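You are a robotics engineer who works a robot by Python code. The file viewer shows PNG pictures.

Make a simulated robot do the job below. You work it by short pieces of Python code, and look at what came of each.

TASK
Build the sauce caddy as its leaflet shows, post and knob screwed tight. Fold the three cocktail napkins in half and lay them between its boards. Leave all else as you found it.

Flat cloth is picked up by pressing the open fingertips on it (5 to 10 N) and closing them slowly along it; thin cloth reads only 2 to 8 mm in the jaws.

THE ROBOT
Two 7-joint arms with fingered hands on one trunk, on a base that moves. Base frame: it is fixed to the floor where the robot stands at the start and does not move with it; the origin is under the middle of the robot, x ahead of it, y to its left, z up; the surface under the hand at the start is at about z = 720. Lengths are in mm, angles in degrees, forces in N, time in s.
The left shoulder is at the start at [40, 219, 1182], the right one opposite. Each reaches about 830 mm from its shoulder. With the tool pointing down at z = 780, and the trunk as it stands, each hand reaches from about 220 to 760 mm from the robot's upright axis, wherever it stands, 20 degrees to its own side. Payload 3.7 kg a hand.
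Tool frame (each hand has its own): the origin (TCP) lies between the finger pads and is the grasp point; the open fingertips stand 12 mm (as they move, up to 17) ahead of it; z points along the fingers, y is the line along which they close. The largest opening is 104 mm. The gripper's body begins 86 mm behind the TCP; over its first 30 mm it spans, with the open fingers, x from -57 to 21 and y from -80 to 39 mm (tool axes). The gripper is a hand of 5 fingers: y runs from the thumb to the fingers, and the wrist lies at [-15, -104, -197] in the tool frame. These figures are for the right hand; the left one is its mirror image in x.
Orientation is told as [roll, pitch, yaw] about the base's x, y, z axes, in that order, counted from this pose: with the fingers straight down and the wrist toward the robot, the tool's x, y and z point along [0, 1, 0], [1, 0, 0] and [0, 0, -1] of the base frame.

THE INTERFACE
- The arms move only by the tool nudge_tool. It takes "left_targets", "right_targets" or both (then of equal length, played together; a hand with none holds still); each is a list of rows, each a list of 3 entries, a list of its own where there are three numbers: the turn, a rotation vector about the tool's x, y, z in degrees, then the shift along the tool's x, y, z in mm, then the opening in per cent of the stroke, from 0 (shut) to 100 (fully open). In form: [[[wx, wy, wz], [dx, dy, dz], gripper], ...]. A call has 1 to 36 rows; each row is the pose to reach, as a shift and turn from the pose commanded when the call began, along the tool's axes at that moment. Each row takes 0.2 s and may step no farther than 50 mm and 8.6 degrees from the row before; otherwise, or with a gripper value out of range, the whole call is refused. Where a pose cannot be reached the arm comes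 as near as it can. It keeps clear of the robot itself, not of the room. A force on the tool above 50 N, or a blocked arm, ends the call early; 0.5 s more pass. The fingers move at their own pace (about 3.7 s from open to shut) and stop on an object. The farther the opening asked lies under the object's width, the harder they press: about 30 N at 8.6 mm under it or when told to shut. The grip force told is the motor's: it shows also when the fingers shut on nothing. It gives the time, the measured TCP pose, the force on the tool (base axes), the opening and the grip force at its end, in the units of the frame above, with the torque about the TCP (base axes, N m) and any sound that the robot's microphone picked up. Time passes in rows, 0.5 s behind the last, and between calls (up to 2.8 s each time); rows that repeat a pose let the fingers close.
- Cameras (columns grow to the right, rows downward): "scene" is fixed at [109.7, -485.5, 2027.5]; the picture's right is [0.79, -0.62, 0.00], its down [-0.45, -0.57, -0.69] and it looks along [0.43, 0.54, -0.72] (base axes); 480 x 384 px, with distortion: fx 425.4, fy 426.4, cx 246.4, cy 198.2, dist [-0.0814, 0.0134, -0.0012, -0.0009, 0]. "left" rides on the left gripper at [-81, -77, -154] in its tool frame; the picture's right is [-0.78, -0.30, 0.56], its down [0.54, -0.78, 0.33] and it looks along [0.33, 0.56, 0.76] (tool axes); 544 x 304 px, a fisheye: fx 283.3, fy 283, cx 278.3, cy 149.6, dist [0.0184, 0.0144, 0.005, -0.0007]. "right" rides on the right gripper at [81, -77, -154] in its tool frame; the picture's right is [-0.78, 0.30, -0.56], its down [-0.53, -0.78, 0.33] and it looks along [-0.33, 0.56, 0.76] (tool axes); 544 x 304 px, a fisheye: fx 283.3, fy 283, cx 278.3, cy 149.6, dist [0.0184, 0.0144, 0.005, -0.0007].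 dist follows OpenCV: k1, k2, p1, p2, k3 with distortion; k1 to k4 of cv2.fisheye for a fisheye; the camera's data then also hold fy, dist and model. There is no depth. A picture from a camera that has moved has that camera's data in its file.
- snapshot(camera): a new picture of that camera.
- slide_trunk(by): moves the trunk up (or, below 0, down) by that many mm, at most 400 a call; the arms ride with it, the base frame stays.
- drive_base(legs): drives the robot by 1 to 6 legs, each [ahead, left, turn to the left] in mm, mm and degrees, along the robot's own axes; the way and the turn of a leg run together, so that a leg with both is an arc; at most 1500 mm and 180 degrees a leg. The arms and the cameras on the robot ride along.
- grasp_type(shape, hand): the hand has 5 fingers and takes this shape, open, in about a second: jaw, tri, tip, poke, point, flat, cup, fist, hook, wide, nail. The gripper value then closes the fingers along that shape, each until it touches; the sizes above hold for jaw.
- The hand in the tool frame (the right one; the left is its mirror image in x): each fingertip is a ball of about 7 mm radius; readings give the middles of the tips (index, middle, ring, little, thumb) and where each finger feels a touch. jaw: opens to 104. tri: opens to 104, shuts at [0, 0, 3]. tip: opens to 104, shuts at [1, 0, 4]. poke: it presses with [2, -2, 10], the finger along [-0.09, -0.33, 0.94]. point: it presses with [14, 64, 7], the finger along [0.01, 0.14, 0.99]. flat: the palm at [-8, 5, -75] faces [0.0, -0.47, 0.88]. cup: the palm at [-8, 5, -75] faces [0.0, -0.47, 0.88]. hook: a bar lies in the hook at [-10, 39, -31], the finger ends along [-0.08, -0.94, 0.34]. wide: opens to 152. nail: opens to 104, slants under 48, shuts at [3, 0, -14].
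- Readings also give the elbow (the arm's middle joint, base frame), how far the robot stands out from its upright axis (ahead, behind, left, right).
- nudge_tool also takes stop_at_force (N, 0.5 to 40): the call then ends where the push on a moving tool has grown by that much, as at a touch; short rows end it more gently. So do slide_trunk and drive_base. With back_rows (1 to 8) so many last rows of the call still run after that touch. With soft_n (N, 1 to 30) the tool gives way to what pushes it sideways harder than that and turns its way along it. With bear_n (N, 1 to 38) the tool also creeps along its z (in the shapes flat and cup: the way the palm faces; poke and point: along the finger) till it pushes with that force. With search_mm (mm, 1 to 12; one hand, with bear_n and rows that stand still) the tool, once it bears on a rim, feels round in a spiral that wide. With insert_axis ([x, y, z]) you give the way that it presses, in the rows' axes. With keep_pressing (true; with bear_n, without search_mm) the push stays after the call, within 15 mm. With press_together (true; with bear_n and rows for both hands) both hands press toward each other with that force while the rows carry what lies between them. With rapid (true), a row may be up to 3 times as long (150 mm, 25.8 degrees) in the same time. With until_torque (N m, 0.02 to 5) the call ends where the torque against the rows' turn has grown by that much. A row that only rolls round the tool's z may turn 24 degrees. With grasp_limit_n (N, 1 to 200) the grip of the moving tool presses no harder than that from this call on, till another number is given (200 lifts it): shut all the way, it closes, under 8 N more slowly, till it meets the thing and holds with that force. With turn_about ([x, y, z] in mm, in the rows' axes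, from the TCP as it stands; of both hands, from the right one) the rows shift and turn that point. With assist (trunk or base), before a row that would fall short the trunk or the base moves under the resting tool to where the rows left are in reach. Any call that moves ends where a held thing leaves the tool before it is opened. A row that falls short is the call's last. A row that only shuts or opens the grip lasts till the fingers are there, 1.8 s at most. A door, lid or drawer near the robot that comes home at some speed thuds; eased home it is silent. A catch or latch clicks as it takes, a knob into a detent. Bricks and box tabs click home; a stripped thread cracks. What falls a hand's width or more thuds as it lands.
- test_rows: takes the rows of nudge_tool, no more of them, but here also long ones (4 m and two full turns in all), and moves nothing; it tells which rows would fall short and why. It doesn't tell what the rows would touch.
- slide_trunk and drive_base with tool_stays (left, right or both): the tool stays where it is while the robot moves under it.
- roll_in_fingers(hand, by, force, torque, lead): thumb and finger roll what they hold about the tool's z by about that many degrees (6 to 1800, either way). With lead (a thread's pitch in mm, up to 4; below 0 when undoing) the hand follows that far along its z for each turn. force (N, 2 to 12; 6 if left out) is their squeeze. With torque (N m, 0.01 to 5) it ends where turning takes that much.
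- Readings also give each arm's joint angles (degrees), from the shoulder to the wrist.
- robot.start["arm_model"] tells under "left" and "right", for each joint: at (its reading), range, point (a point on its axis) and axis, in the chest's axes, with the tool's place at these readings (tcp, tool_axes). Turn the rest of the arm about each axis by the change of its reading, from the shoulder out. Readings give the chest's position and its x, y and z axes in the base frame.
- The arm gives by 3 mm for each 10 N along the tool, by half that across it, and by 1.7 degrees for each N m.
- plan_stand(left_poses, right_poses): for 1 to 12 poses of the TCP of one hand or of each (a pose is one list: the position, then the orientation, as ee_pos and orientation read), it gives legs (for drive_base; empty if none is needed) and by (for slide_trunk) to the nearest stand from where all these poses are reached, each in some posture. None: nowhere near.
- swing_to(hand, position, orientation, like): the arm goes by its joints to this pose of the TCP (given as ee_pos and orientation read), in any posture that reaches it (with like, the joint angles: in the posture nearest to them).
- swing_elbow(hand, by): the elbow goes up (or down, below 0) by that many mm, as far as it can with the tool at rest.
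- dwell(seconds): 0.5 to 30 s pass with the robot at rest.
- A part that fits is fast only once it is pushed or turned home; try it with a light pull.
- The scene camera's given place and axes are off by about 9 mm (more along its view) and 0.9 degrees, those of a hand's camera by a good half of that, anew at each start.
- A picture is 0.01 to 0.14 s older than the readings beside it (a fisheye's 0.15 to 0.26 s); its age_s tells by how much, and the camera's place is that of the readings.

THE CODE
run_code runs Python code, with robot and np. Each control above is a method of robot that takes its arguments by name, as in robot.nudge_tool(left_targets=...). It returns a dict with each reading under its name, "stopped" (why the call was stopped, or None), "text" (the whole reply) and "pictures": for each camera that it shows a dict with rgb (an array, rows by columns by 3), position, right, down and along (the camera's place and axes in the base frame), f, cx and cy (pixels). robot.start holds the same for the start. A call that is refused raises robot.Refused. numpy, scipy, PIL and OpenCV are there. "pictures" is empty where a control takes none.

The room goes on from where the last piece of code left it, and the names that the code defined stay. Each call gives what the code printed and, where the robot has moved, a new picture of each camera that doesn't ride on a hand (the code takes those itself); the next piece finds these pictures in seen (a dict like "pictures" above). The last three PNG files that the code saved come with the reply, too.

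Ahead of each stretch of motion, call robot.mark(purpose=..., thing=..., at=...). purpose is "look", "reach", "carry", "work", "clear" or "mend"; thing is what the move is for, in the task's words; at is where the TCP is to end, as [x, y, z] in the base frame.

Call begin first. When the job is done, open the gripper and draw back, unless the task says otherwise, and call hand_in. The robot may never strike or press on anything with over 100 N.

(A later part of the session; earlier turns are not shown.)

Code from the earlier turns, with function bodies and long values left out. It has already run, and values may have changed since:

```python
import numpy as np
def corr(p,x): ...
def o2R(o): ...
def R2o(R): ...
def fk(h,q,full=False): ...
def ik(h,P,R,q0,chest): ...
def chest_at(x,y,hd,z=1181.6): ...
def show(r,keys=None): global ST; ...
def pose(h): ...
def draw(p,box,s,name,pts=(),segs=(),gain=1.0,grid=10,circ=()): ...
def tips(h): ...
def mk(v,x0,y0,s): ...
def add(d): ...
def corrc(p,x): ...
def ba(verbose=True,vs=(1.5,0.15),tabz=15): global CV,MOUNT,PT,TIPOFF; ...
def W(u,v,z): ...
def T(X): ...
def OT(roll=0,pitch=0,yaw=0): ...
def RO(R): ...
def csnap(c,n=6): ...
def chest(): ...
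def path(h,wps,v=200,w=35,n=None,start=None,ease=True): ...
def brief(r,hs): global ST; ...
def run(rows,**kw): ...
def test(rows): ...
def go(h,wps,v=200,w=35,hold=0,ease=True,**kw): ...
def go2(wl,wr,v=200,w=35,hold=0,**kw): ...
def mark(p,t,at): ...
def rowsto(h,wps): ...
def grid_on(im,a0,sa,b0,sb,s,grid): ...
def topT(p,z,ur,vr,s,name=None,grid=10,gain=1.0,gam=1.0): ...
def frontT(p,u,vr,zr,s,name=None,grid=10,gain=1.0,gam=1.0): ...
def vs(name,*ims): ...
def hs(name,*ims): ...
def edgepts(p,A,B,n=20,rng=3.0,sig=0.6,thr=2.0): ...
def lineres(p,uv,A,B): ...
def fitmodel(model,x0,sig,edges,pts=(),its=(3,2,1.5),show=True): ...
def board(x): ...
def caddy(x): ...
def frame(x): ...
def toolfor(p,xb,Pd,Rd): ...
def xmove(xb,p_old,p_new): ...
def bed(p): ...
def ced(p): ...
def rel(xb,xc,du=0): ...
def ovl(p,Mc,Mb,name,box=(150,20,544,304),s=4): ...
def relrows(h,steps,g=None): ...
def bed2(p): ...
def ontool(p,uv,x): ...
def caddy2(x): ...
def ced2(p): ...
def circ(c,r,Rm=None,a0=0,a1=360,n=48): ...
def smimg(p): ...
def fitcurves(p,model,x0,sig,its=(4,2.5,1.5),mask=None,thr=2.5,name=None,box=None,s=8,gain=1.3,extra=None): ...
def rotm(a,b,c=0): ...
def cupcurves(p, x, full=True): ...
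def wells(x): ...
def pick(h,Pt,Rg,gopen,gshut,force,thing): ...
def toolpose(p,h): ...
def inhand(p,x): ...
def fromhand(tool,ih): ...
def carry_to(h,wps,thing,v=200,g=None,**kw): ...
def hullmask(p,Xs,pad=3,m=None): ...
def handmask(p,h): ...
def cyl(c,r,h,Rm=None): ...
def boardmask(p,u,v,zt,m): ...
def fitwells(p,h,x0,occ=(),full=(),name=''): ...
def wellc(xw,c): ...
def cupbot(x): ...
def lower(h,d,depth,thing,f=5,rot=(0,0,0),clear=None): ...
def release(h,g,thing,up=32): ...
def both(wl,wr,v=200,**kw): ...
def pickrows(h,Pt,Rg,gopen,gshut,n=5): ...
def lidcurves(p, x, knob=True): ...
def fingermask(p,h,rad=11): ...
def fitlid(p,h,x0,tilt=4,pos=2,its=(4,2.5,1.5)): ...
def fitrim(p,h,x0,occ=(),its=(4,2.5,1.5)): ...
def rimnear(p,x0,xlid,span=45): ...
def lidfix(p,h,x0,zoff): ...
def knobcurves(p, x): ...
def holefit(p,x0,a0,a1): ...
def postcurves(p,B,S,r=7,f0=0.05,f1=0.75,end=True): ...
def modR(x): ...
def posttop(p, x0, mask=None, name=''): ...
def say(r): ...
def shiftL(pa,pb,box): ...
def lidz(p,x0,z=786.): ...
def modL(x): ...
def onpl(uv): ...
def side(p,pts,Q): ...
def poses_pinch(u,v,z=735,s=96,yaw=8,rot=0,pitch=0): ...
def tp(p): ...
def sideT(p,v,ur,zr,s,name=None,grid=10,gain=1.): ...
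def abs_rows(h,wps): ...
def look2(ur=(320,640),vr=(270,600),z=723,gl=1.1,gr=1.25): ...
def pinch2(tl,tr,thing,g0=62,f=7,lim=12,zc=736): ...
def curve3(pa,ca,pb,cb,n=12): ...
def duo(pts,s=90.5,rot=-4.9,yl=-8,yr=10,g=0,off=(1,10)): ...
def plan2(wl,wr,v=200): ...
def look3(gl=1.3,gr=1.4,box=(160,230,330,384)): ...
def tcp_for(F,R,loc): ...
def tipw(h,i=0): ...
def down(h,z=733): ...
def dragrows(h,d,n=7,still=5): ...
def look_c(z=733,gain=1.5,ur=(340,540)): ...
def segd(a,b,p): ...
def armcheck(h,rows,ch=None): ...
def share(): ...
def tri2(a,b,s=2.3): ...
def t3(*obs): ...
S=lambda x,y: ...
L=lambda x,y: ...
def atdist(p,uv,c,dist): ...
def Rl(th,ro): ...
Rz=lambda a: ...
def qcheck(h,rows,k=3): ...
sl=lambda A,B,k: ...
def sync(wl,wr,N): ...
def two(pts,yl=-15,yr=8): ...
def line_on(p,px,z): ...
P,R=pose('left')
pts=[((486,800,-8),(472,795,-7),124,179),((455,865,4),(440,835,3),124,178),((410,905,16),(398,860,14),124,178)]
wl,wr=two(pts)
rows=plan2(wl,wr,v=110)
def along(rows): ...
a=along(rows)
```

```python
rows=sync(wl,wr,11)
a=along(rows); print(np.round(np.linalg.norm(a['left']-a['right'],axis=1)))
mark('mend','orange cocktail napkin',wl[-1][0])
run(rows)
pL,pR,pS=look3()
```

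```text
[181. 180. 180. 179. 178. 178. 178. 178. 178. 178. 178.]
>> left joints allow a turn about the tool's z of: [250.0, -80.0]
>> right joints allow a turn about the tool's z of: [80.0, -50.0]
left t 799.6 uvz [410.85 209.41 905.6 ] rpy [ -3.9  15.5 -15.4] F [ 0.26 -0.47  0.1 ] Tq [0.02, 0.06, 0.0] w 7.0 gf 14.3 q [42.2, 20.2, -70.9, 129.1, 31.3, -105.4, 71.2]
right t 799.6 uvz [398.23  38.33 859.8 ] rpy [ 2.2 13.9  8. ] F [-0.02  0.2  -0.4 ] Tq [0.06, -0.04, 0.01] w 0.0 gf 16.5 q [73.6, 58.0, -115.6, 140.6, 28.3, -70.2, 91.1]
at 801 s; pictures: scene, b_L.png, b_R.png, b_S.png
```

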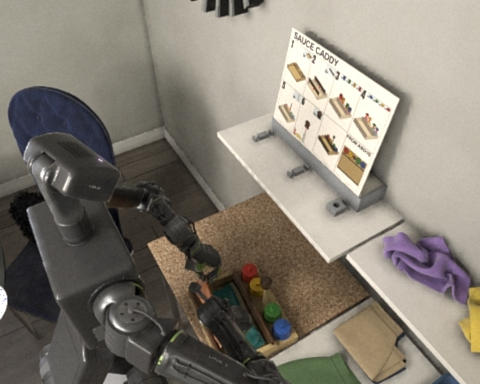

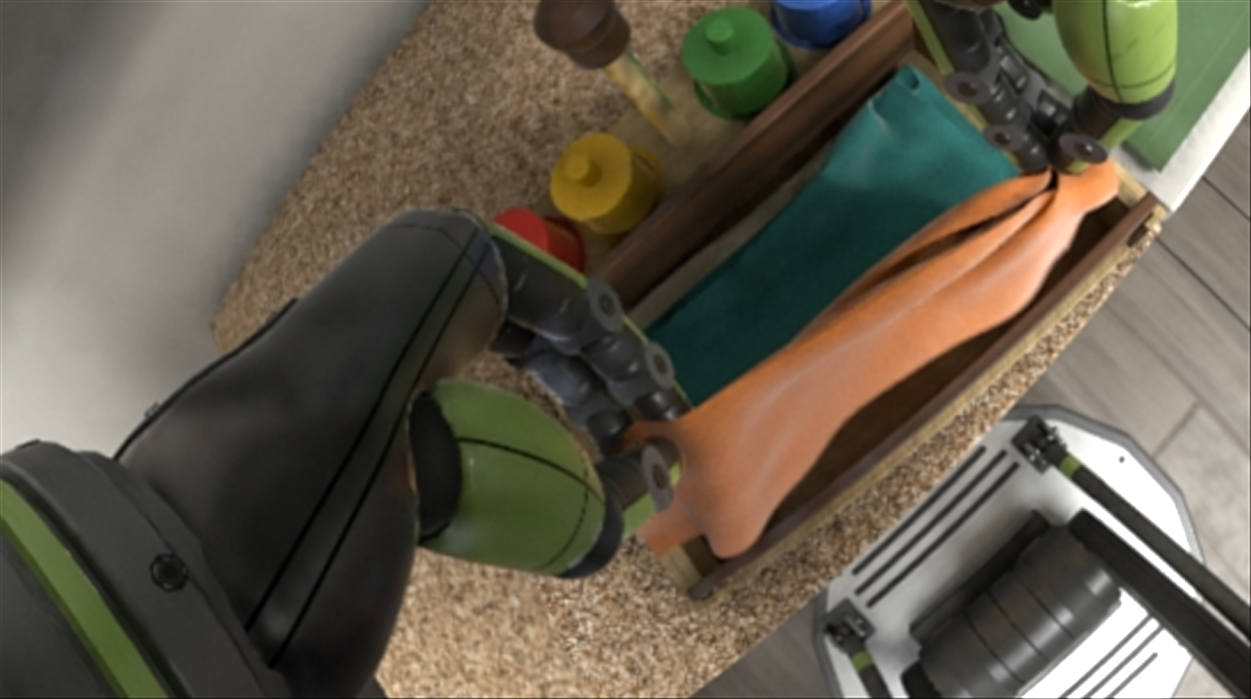

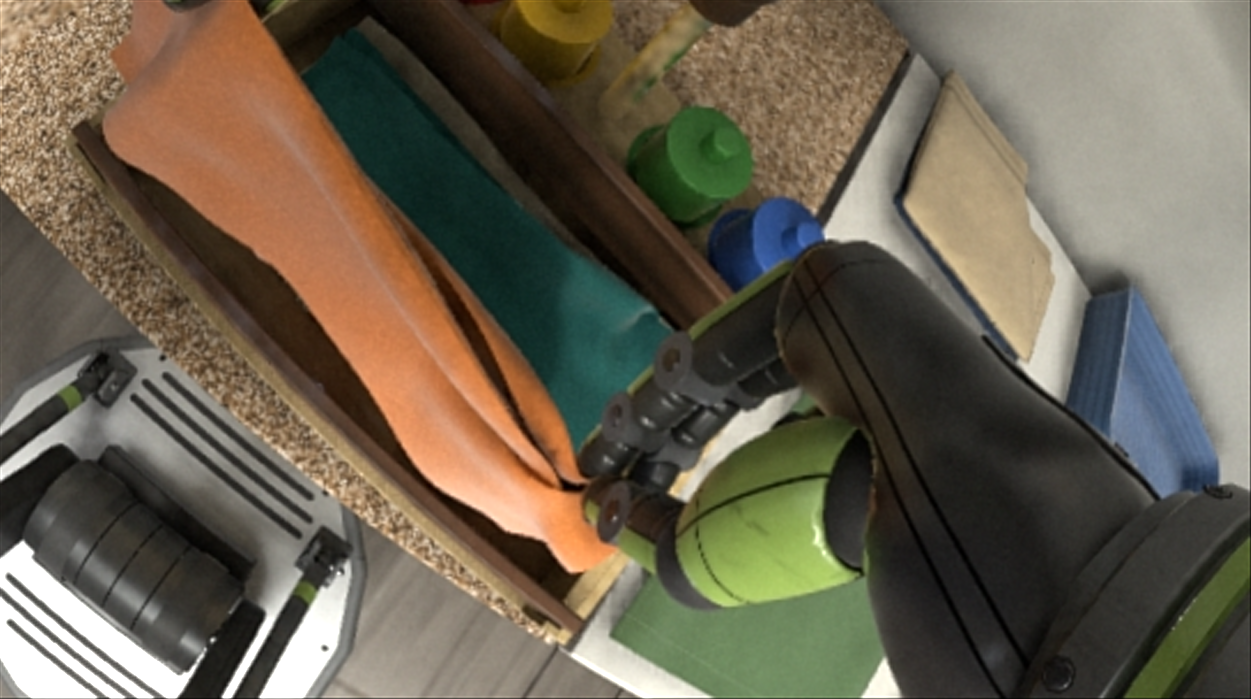

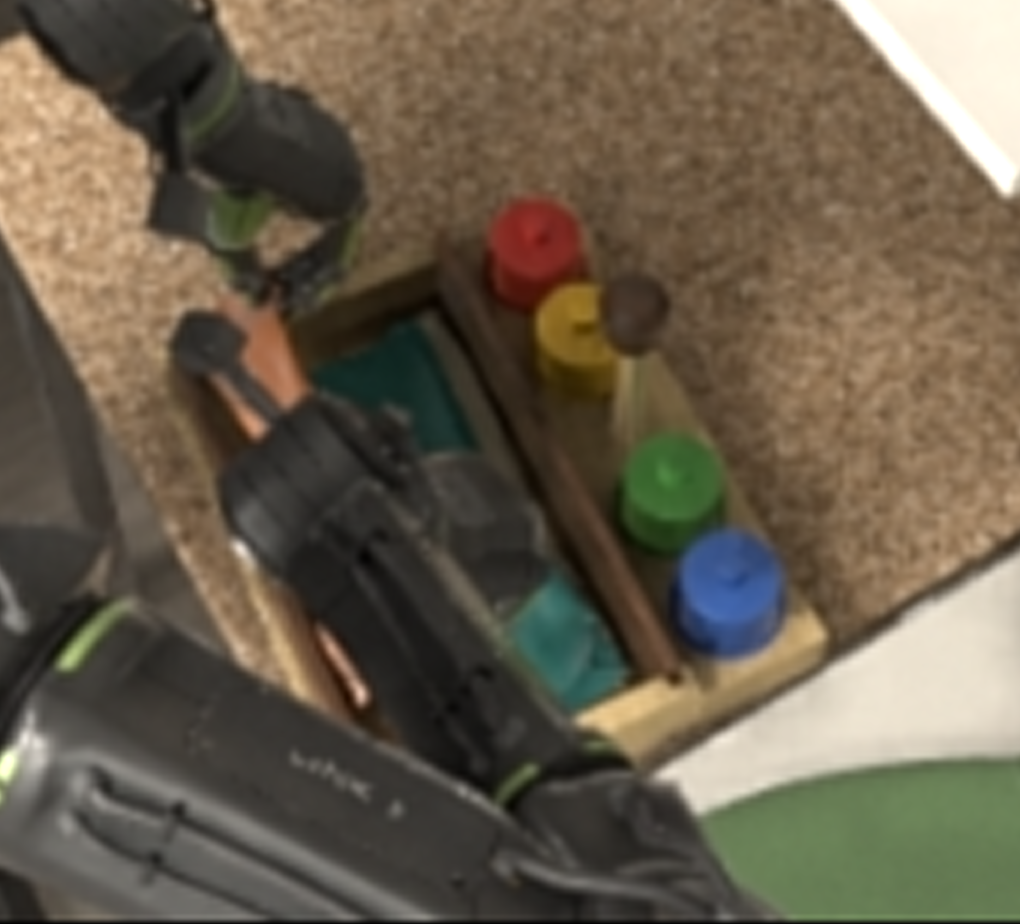

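```python
pts=[((409,892,15),(394,848,14),124,178),((424,868,11),(402,836,11),124,178),((443,843,6),(414,824,7),124,178),((449,824,2),(425,814,3),124,178)]
wl,wr=two(pts)
rows=sync(wl,wr,11)
a=along(rows); print(np.round(np.c_[a['left'],a['right'],np.linalg.norm(a['left']-a['right'],axis=1)]))
r=test(rows)
if 'every row is in reach' in r['text']:
    mark('carry','orange cocktail napkin',wl[-1][0])
    run(rows)
    pL,pR=look_c(z=750,gain=1.3)
```

```text
[[410. 209. 903. 397.  38. 857. 178.]
 [410. 210. 900. 396.  38. 854. 178.]
 [409. 210. 894. 394.  38. 850. 178.]
 [411. 210. 886. 395.  38. 845. 178.]
 [419. 211. 874. 399.  37. 839. 178.]
 [429. 211. 862. 405.  37. 833. 178.]
 [439. 211. 850. 411.  37. 827. 178.]
 [444. 211. 840. 416.  37. 822. 178.]
 [447. 212. 832. 420.  36. 819. 178.]
 [449. 212. 827. 423.  36. 816. 178.]
 [449. 212. 824. 425.  36. 814. 178.]]
test: every row is in reach
left fingertips at the last pose, as now bent (base frame): [[475.0, 148.0, 821.0], [481.0, 165.0, 821.0], [477.0, 184.0, 890.0], [482.0, 195.0, 894.0], [468.0, 159.0, 824.0]]
right fingertips at the last pose, as now bent (base frame): [[429.0, -4.0, 810.0], [426.0, -20.0, 810.0], [425.0, -39.0, 880.0], [425.0, -51.0, 884.0], [417.0, -11.0, 812.0]]
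>> left joints allow a turn about the tool's z of: [250.0, -40.0]
>> right joints allow a turn about the tool's z of: [80.0, -60.0]
left t 803.3 uvz [448.25 211.62 823.7 ] rpy [ -0.7   2.  -14.9] F [-0.02  0.2   0.5 ] Tq [-0.04, 0.04, 0.01] w 7.0 gf 14.2 q [36.6, 24.9, -82.3, 120.7, 6.9, -87.1, 71.6]
right t 803.3 uvz [424.95  35.38 814.5 ] rpy [0.3 2.8 8.1] F [ 0.12 -0.19 -0.2 ] Tq [0.05, 0.01, 0.02] w 0.0 gf 15.6 q [64.3, 55.6, -118.4, 133.9, 5.1, -68.8, 97.8]
at 803 s; pictures: scene, b_L.png, b_R.png, b_S.png
```

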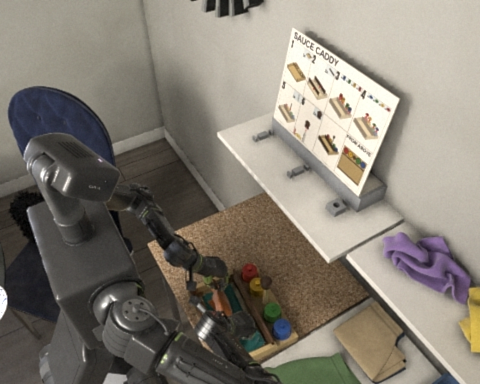

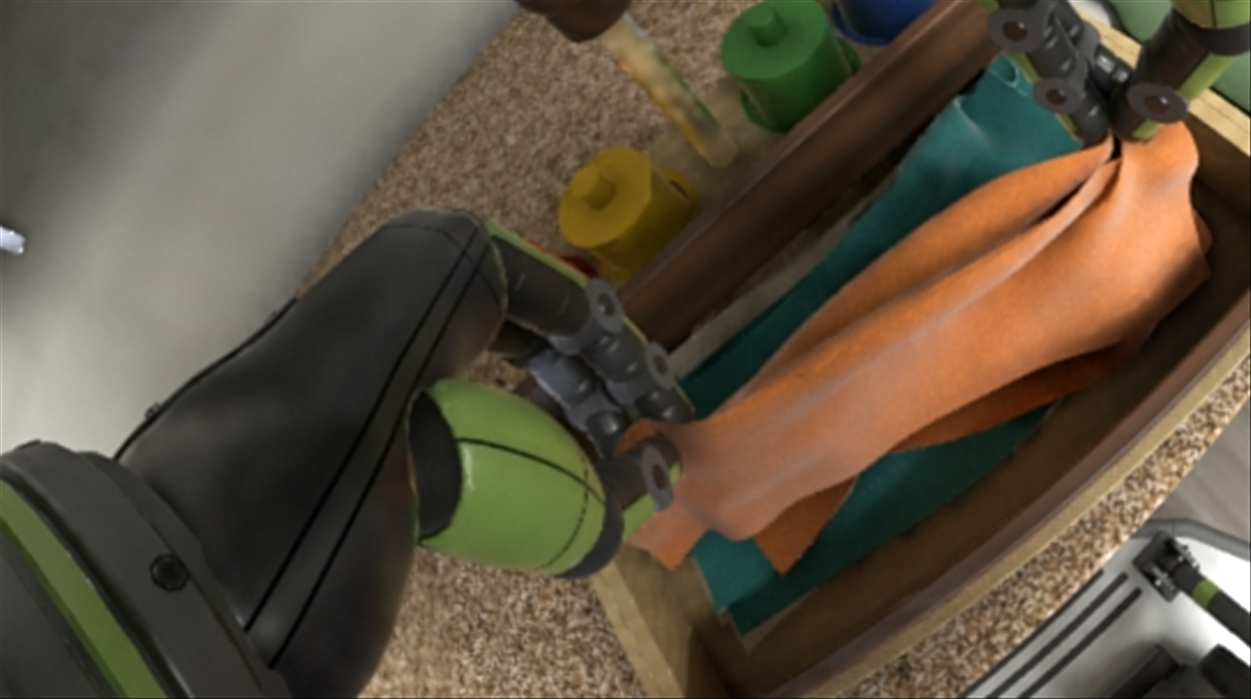

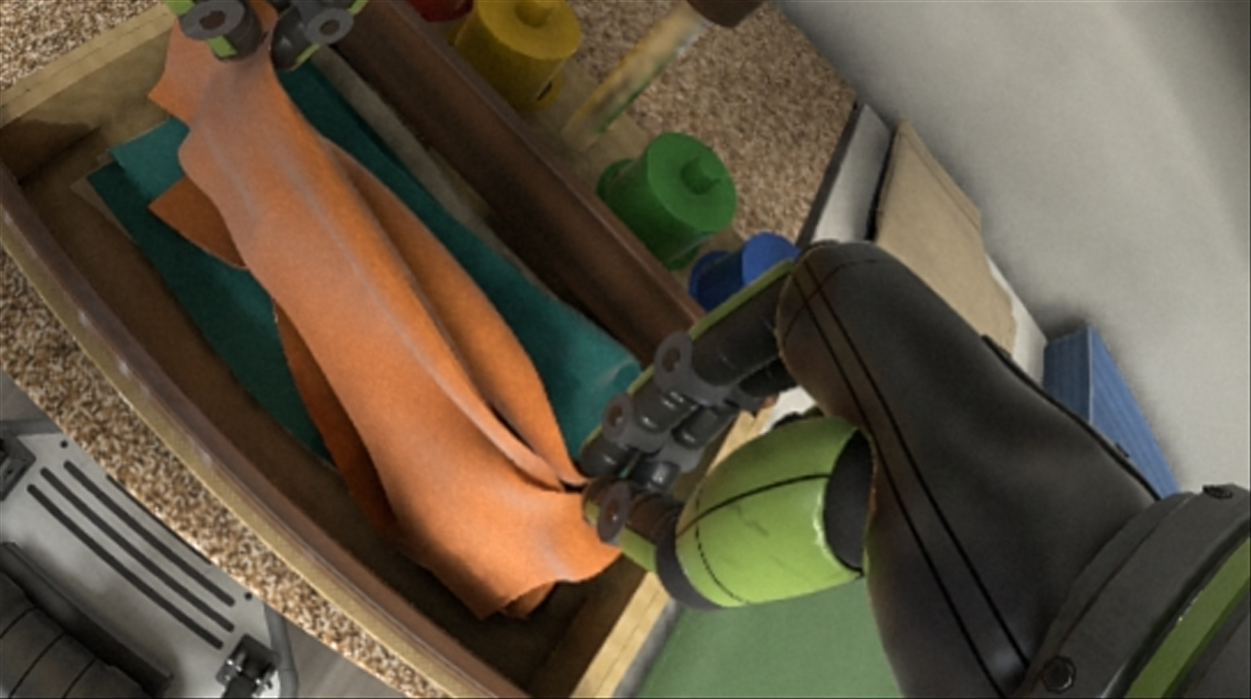

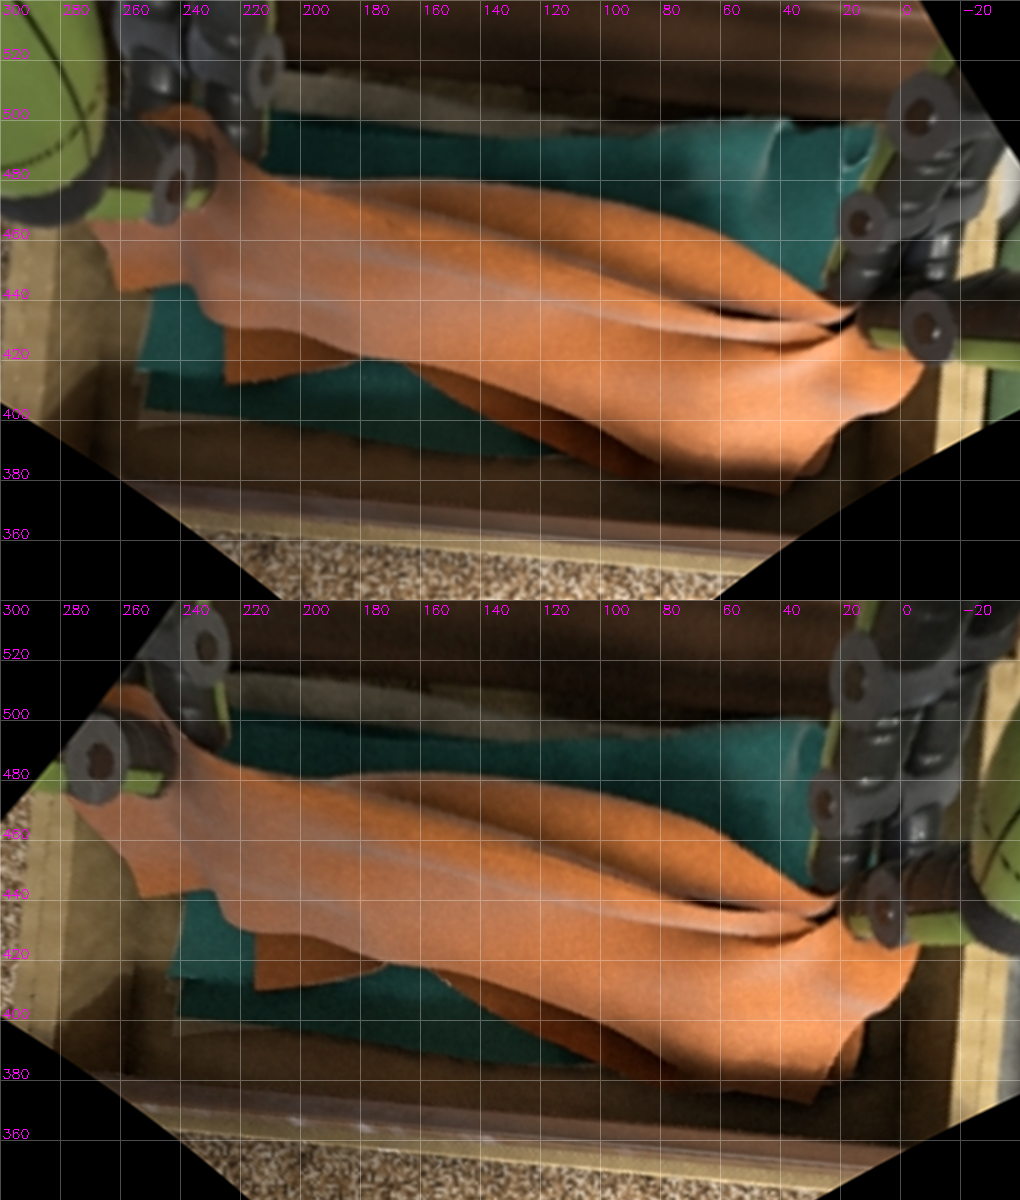

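```python
pS=csnap('scene',14)
draw(pS,(185,255,285,350),10,'b_S.png',grid=0,gain=1.3)
print('camL',T(pL['position']),'camR',T(pR['position']))
for z in (745,755,765,775,785):
    print(z,'topL',np.round(line_on(pL,[(672/2.3,570/2.3)],z)[0]),np.round(line_on(pR,[(148/2.3,97/2.3)],z)[0]),
      'lowL',np.round(line_on(pL,[(783/2.3,575/2.3)],z)[0]),np.round(line_on(pR,[(148/2.3,208/2.3)],z)[0]),
      'topR',np.round(line_on(pL,[(1209/2.3,276/2.3)],z)[0]),np.round(line_on(pR,[(480/2.3,619/2.3)],z)[0]),
      'teal',np.round(line_on(pL,[(718/2.3,612/2.3)],z)[0]),np.round(line_on(pR,[(108/2.3,151/2.3)],z)[0]))
```

```text
camL [360.43 154.92 982.09] camR [345.48 107.82 975.88]
745 topL [445. 263. 745.] [443. 255. 745.] lowL [413. 226. 745.] [411. 217. 745.] topR [376.  38. 745.] [373.  28. 745.] teal [418. 256. 745.] [416. 247. 745.]
755 topL [441. 258. 755.] [439. 249. 755.] lowL [411. 223. 755.] [408. 212. 755.] topR [375.  43. 755.] [372.  32. 755.] teal [416. 252. 755.] [413. 241. 755.]
765 topL [437. 253. 765.] [434. 243. 765.] lowL [408. 220. 765.] [406. 207. 765.] topR [374.  48. 765.] [370.  35. 765.] teal [413. 248. 765.] [410. 235. 765.]
775 topL [434. 249. 775.] [430. 236. 775.] lowL [406. 217. 775.] [403. 203. 775.] topR [374.  52. 775.] [369.  39. 775.] teal [411. 244. 775.] [407. 229. 775.]
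785 topL [430. 244. 785.] [426. 230. 785.] lowL [404. 214. 785.] [400. 198. 785.] topR [373.  57. 785.] [368.  42. 785.] teal [409. 239. 785.] [404. 223. 785.]
at 803 s; pictures: b_S.png
```

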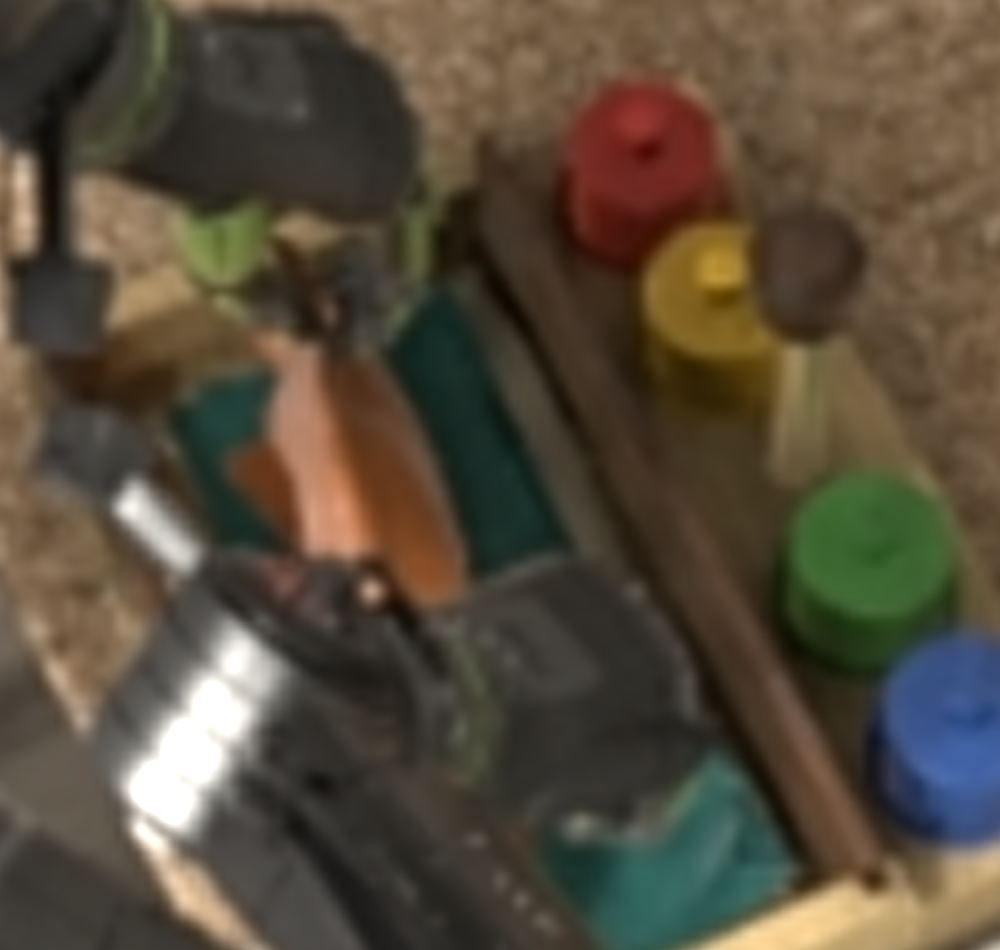

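```python
pts=[((437,821,4),(424,812,3),120,178),((445,807,2),(430,802,0),117,178),((469,785,-6),(448,785,-6),115,179),((492,766,-13),(464,768,-11),114,180)]
wl,wr=two(pts)
rows=sync(wl,wr,12)
a=along(rows); print(np.round(np.c_[a['left'],a['right'],np.linalg.norm(a['left']-a['right'],axis=1)]))
r=test(rows)
if 'every row is in reach' in r['text']:
    mark('carry','orange cocktail napkin',wl[-1][0])
    run(rows)
    pL,pR=look_c(z=750,gain=1.3)
```

```text
[[445. 211. 824. 424.  35. 814. 178.]
 [441. 210. 823. 424.  34. 814. 178.]
 [438. 209. 822. 424.  32. 813. 178.]
 [437. 208. 820. 424.  31. 811. 178.]
 [440. 207. 815. 426.  30. 807. 178.]
 [445. 206. 807. 430.  28. 802. 178.]
 [454. 205. 798. 437.  27. 795. 178.]
 [466. 204. 788. 446.  26. 787. 179.]
 [475. 204. 780. 452.  26. 781. 179.]
 [482. 203. 774. 457.  25. 775. 180.]
 [488. 203. 769. 461.  25. 771. 180.]
 [492. 203. 766. 464.  25. 768. 180.]]
test: every row is in reach
left fingertips at the last pose, as now bent (base frame): [[518.0, 134.0, 765.0], [523.0, 151.0, 766.0], [502.0, 172.0, 831.0], [505.0, 184.0, 836.0], [510.0, 145.0, 766.0]]
right fingertips at the last pose, as now bent (base frame): [[467.0, -19.0, 764.0], [465.0, -35.0, 764.0], [447.0, -52.0, 832.0], [445.0, -64.0, 836.0], [455.0, -25.0, 764.0]]
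>> left joints allow a turn about the tool's z of: [90.0, -80.0]
>> right joints allow a turn about the tool's z of: [90.0, -320.0]
left t 806.2 uvz [492.46 202.75 765.7 ] rpy [  3.4 -12.6 -15.5] F [ 0.01 -0.1   0.5 ] Tq [0.0, 0.06, 0.02] w 7.0 gf 13.8 q [32.9, 22.8, -89.1, 106.3, -16.2, -74.2, 78.7]
right t 806.2 uvz [463.58  25.15 766.8 ] rpy [ -1.5 -10.6   8.4] F [ 0.3   0.03 -0.1 ] Tq [0.01, 0.05, -0.01] w 0.0 gf 16.1 q [54.8, 52.5, -119.4, 121.5, -19.1, -66.8, 108.0]
at 807 s; pictures: scene, b_L.png, b_R.png, b_S.png
```

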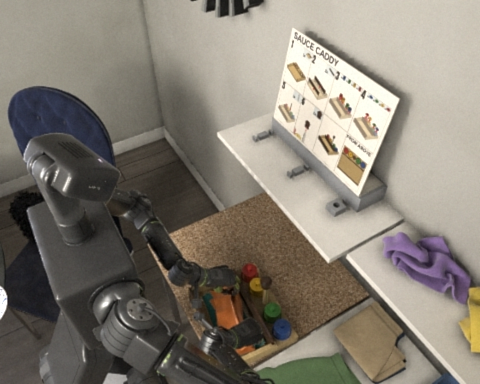

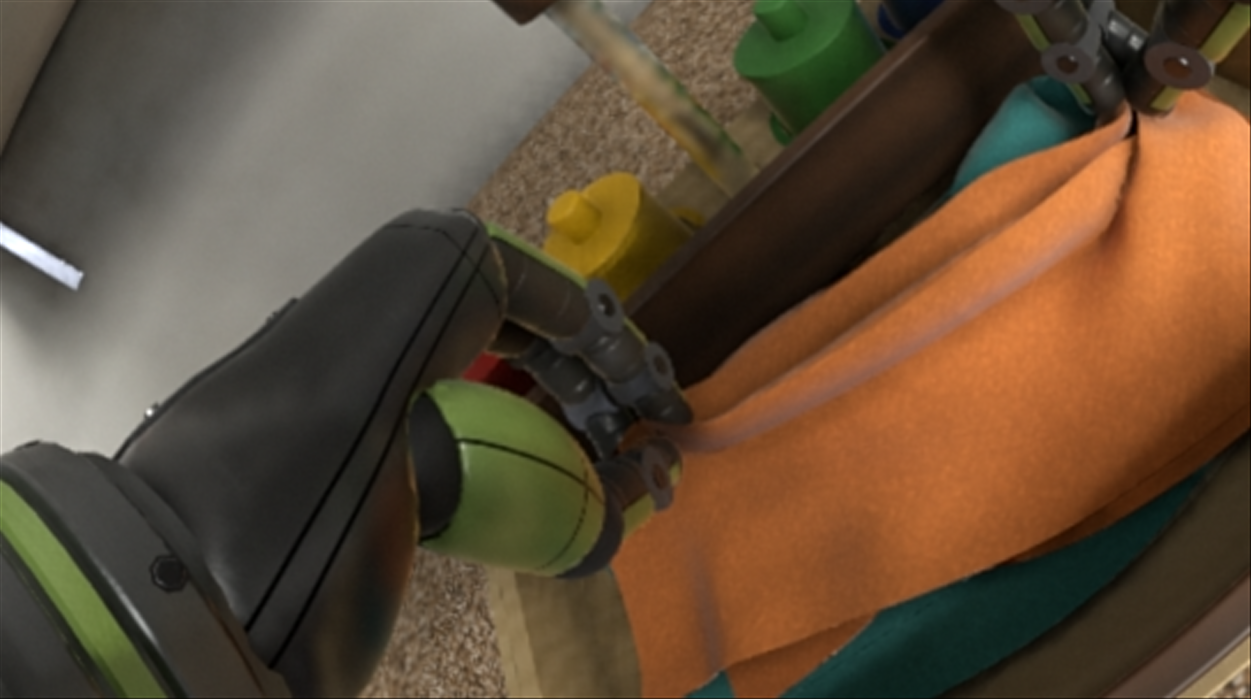

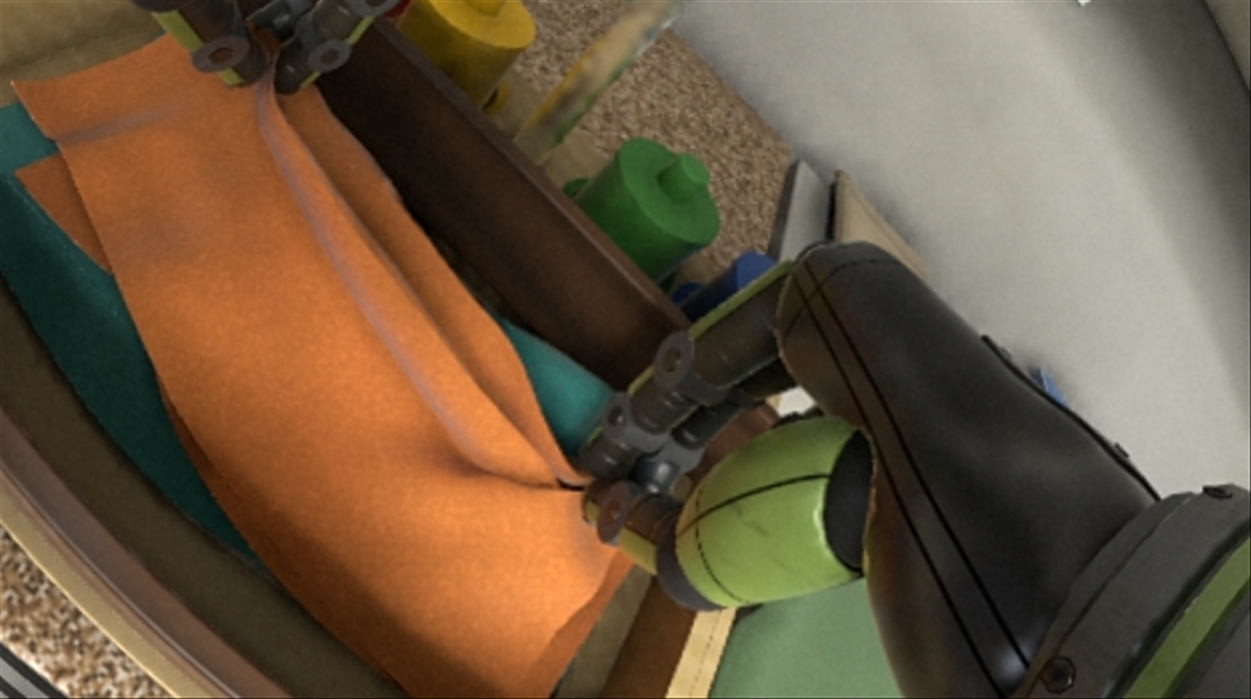

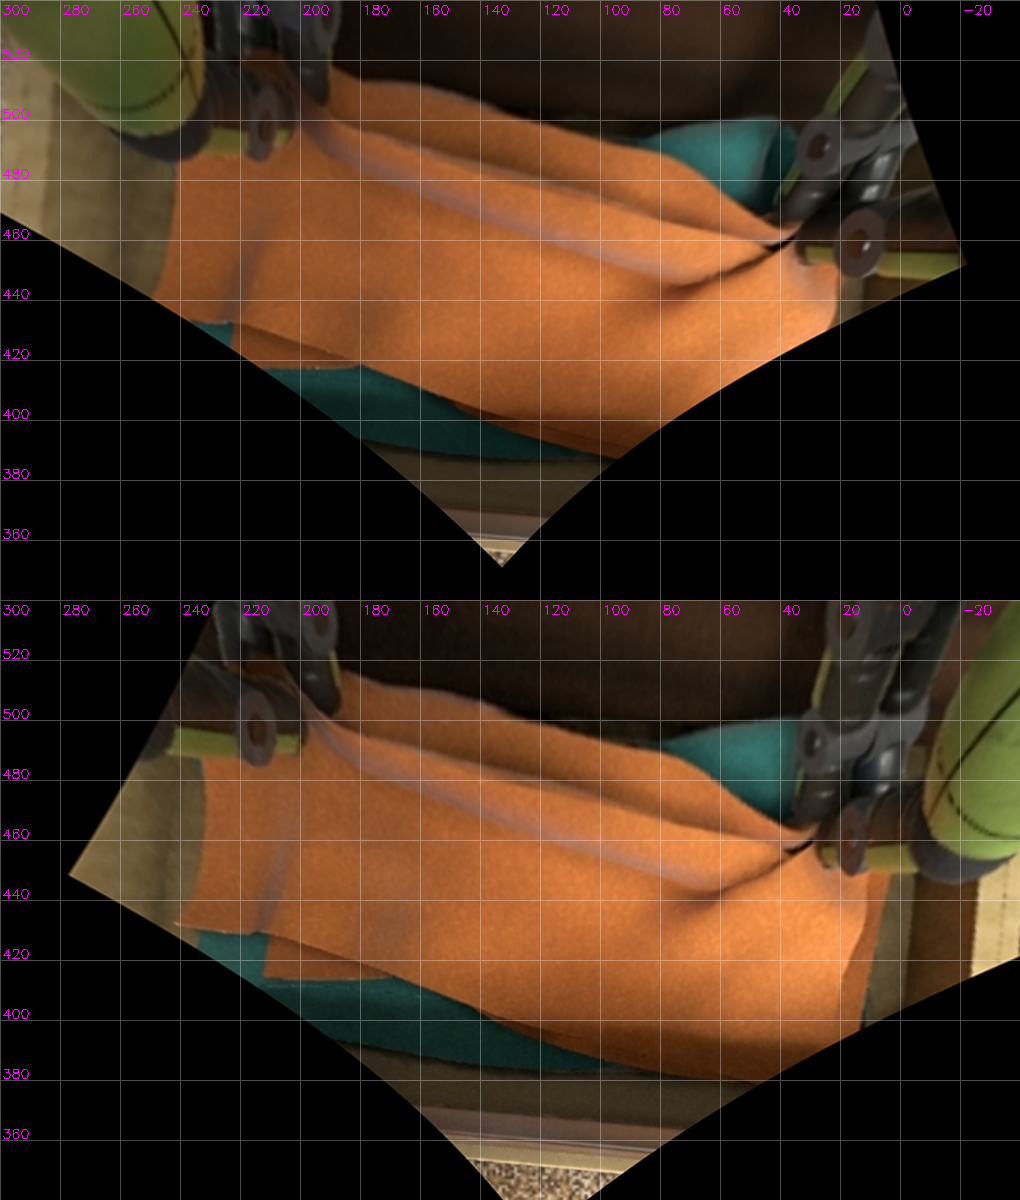

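```python
pts=[((476,764,-11),(471,767,-10),106,180)]
wl,wr=two(pts,yl=-9,yr=12)
rows=sync(wl,wr,7)
a=along(rows); print(np.round(np.c_[a['left'],a['right'],np.linalg.norm(a['left']-a['right'],axis=1)]))
r=test(rows)
if 'every row is in reach' in r['text']:
    mark('work','orange cocktail napkin',wl[-1][0])
    run(rows,stop_at_force=6)
    pL,pR=look_c(z=750,gain=1.3)
```

```text
[[491. 202. 766. 464.  24. 767. 180.]
 [489. 201. 765. 465.  23. 767. 180.]
 [486. 200. 765. 467.  21. 767. 180.]
 [483. 199. 765. 468.  20. 767. 180.]
 [480. 197. 764. 469.  18. 767. 180.]
 [477. 197. 764. 470.  17. 767. 180.]
 [476. 196. 764. 471.  16. 767. 180.]]
test: every row is in reach
left fingertips at the last pose, as now bent (base frame): [[502.0, 129.0, 763.0], [506.0, 147.0, 764.0], [485.0, 167.0, 829.0], [487.0, 179.0, 834.0], [493.0, 140.0, 764.0]]
right fingertips at the last pose, as now bent (base frame): [[473.0, -29.0, 764.0], [470.0, -45.0, 764.0], [456.0, -62.0, 833.0], [455.0, -74.0, 837.0], [461.0, -36.0, 764.0]]
>> left joints allow a turn about the tool's z of: [100.0, -70.0]
>> right joints allow a turn about the tool's z of: [100.0, -310.0]
left t 809.0 uvz [476.01 196.11 764.4 ] rpy [  1.7 -10.9  -9.1] F [ 0.11 -0.09  0.5 ] Tq [0.01, 0.06, 0.02] w 7.0 gf 14.2 q [29.6, 19.9, -87.4, 106.3, -17.3, -80.2, 81.5]
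right t 809.0 uvz [471.49  16.   768.  ] rpy [-2.2 -9.9 11.8] F [ 0.42 -0.15 -0.2 ] Tq [0.05, 0.06, 0.01] w 0.0 gf 16.2 q [57.0, 54.7, -120.0, 120.7, -18.5, -61.2, 105.4]
at 809 s; pictures: scene, b_L.png, b_R.png, b_S.png
```

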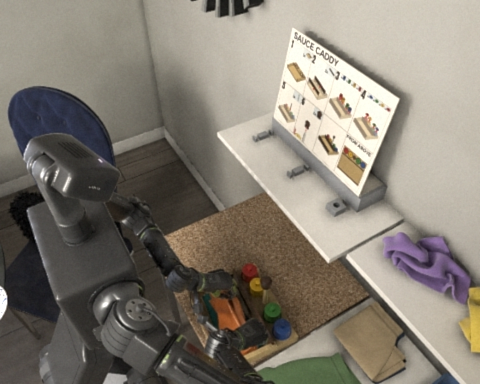

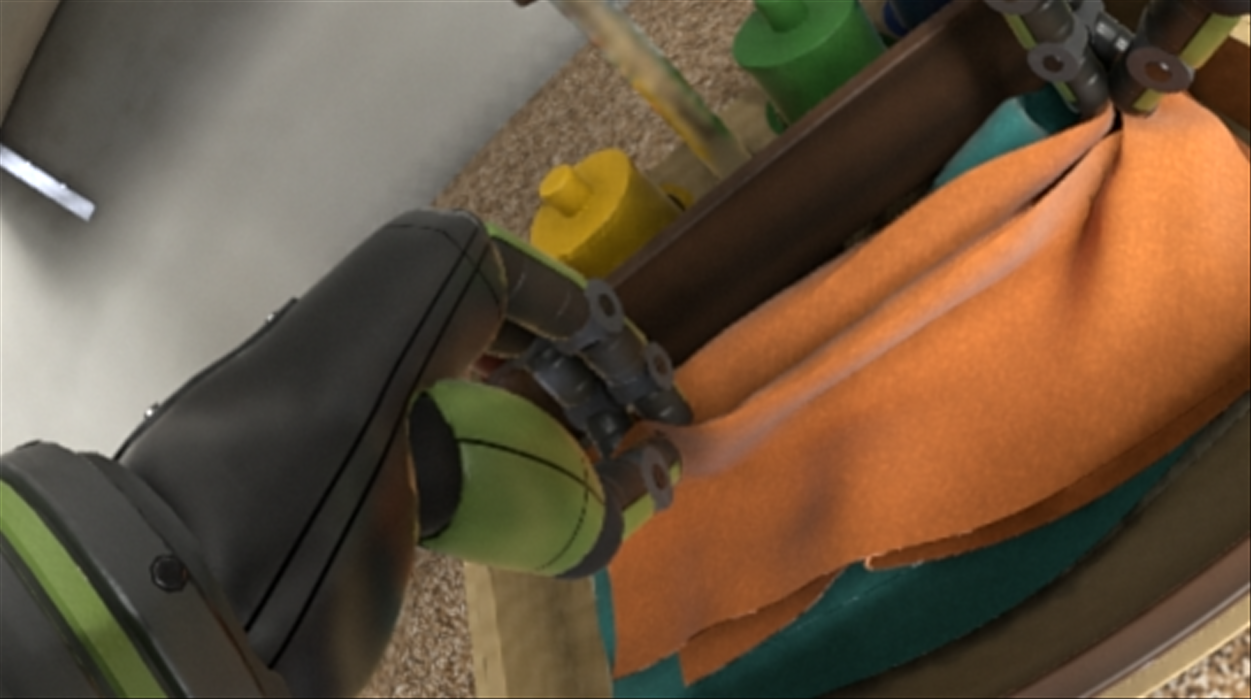

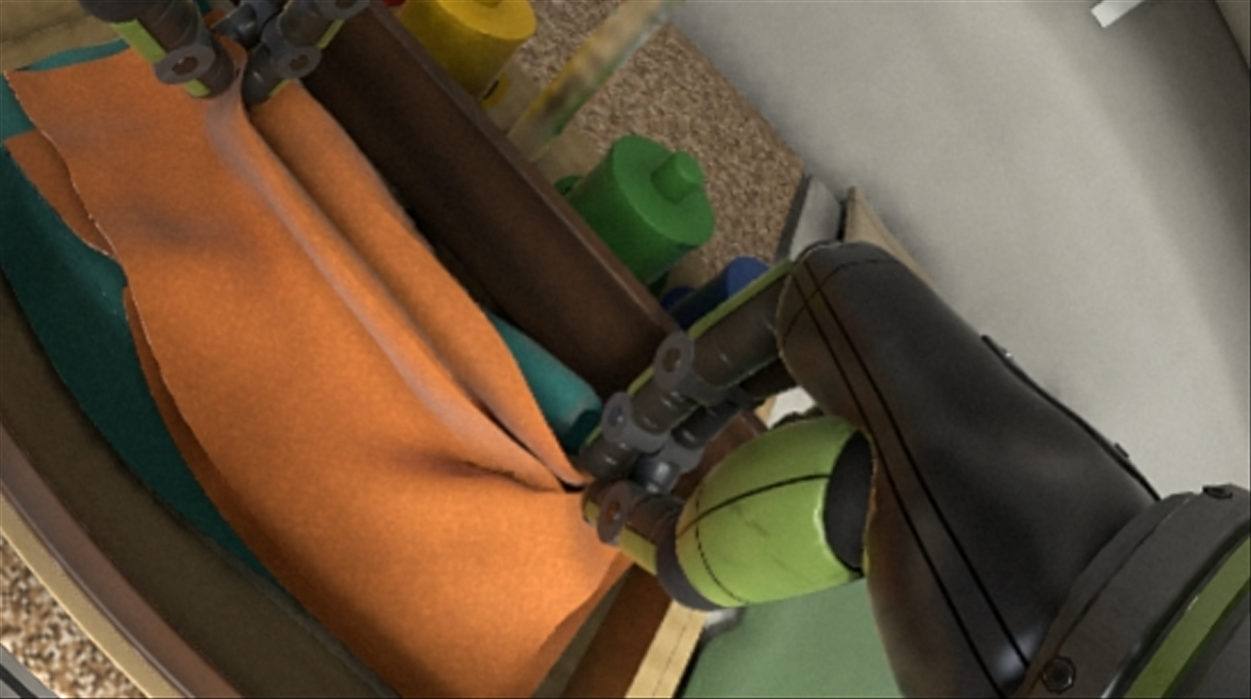

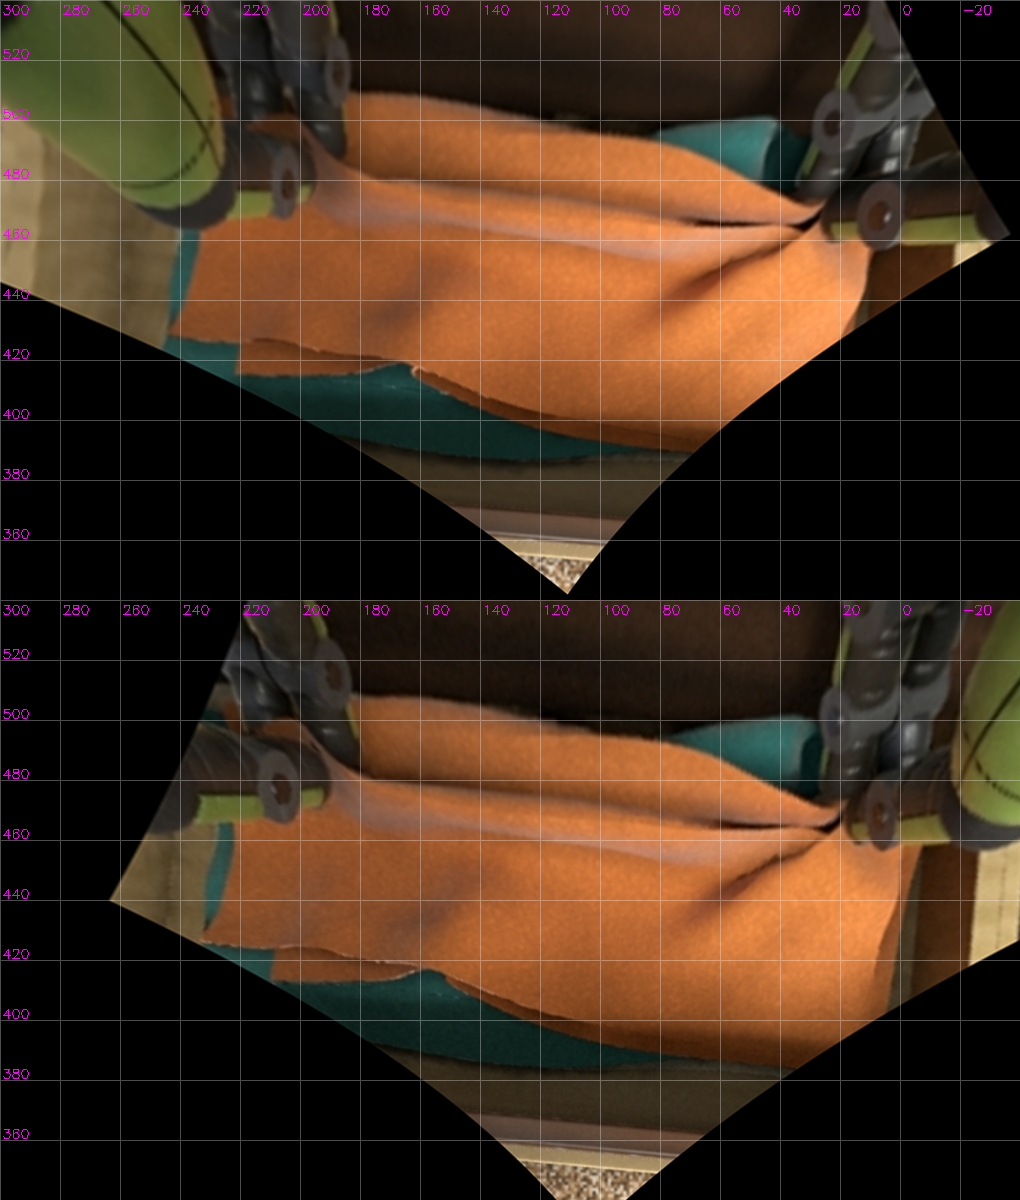

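```python
PL,RL=pose('left'); PR,RR=pose('right')
mark('clear','orange cocktail napkin',PL+W(-4,6,86))
stL=[([0,0,0],[0,0,0],28),([0,0,0],[0,0,0],30),([0,0,4],[0,0,0],30),([0,0,12],[0,0,0],30),([0,1,26],[0,2,0],33),([0,2,44],[0,5,0],38),([-1,4,62],[0,9,0],43),([-3,5,77],[0,13,0],48),([-4,6,86],[0,15,0],50)]
stR=[([0,0,0],[0,0,0],21),([2,0,3],[0,0,0],21),([5,0,8],[0,0,0],21),([9,1,16],[0,0,0],22),([12,2,26],[0,2,0],26),([12,4,42],[0,5,0],31),([8,7,60],[0,9,0],36),([2,10,74],[0,13,0],41),([-2,12,82],[0,15,0],44)]
rows={'left':relrows('left',stL),'right':relrows('right',stR)}
r=test(rows)
if 'every row is in reach' in r['text']:
    run(rows)
    pL,pR=look_c(z=752,gain=1.3)
```

```text
test: every row is in reach
left fingertips at the last pose, as now bent (base frame): [[498.0, 136.0, 847.0], [502.0, 153.0, 848.0], [499.0, 172.0, 916.0], [502.0, 183.0, 921.0], [490.0, 147.0, 851.0]]
right fingertips at the last pose, as now bent (base frame): [[471.0, -17.0, 846.0], [469.0, -33.0, 846.0], [472.0, -52.0, 915.0], [472.0, -64.0, 919.0], [460.0, -24.0, 848.0]]
>> left joints allow a turn about the tool's z of: [240.0, -30.0]
>> right joints allow a turn about the tool's z of: [100.0, -40.0]
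left t 812.1 uvz [471.38 202.22 850.5 ] rpy [-0.7  3.9 -8.8] F [0.1  0.01 0.3 ] Tq [-0.01, 0.03, 0.01] w 49.0 gf 0.0 q [36.9, 19.5, -74.8, 118.5, 10.4, -95.2, 70.2]
right t 812.1 uvz [468.56  28.24 849.8 ] rpy [ 1.   4.6 11.9] F [ 0.01 -0.1  -0.5 ] Tq [0.04, -0.02, 0.01] w 43.5 gf 0.0 q [78.3, 57.6, -120.0, 131.8, 20.6, -59.6, 88.7]
at 812 s; pictures: scene, b_L.png, b_R.png, b_S.png
```

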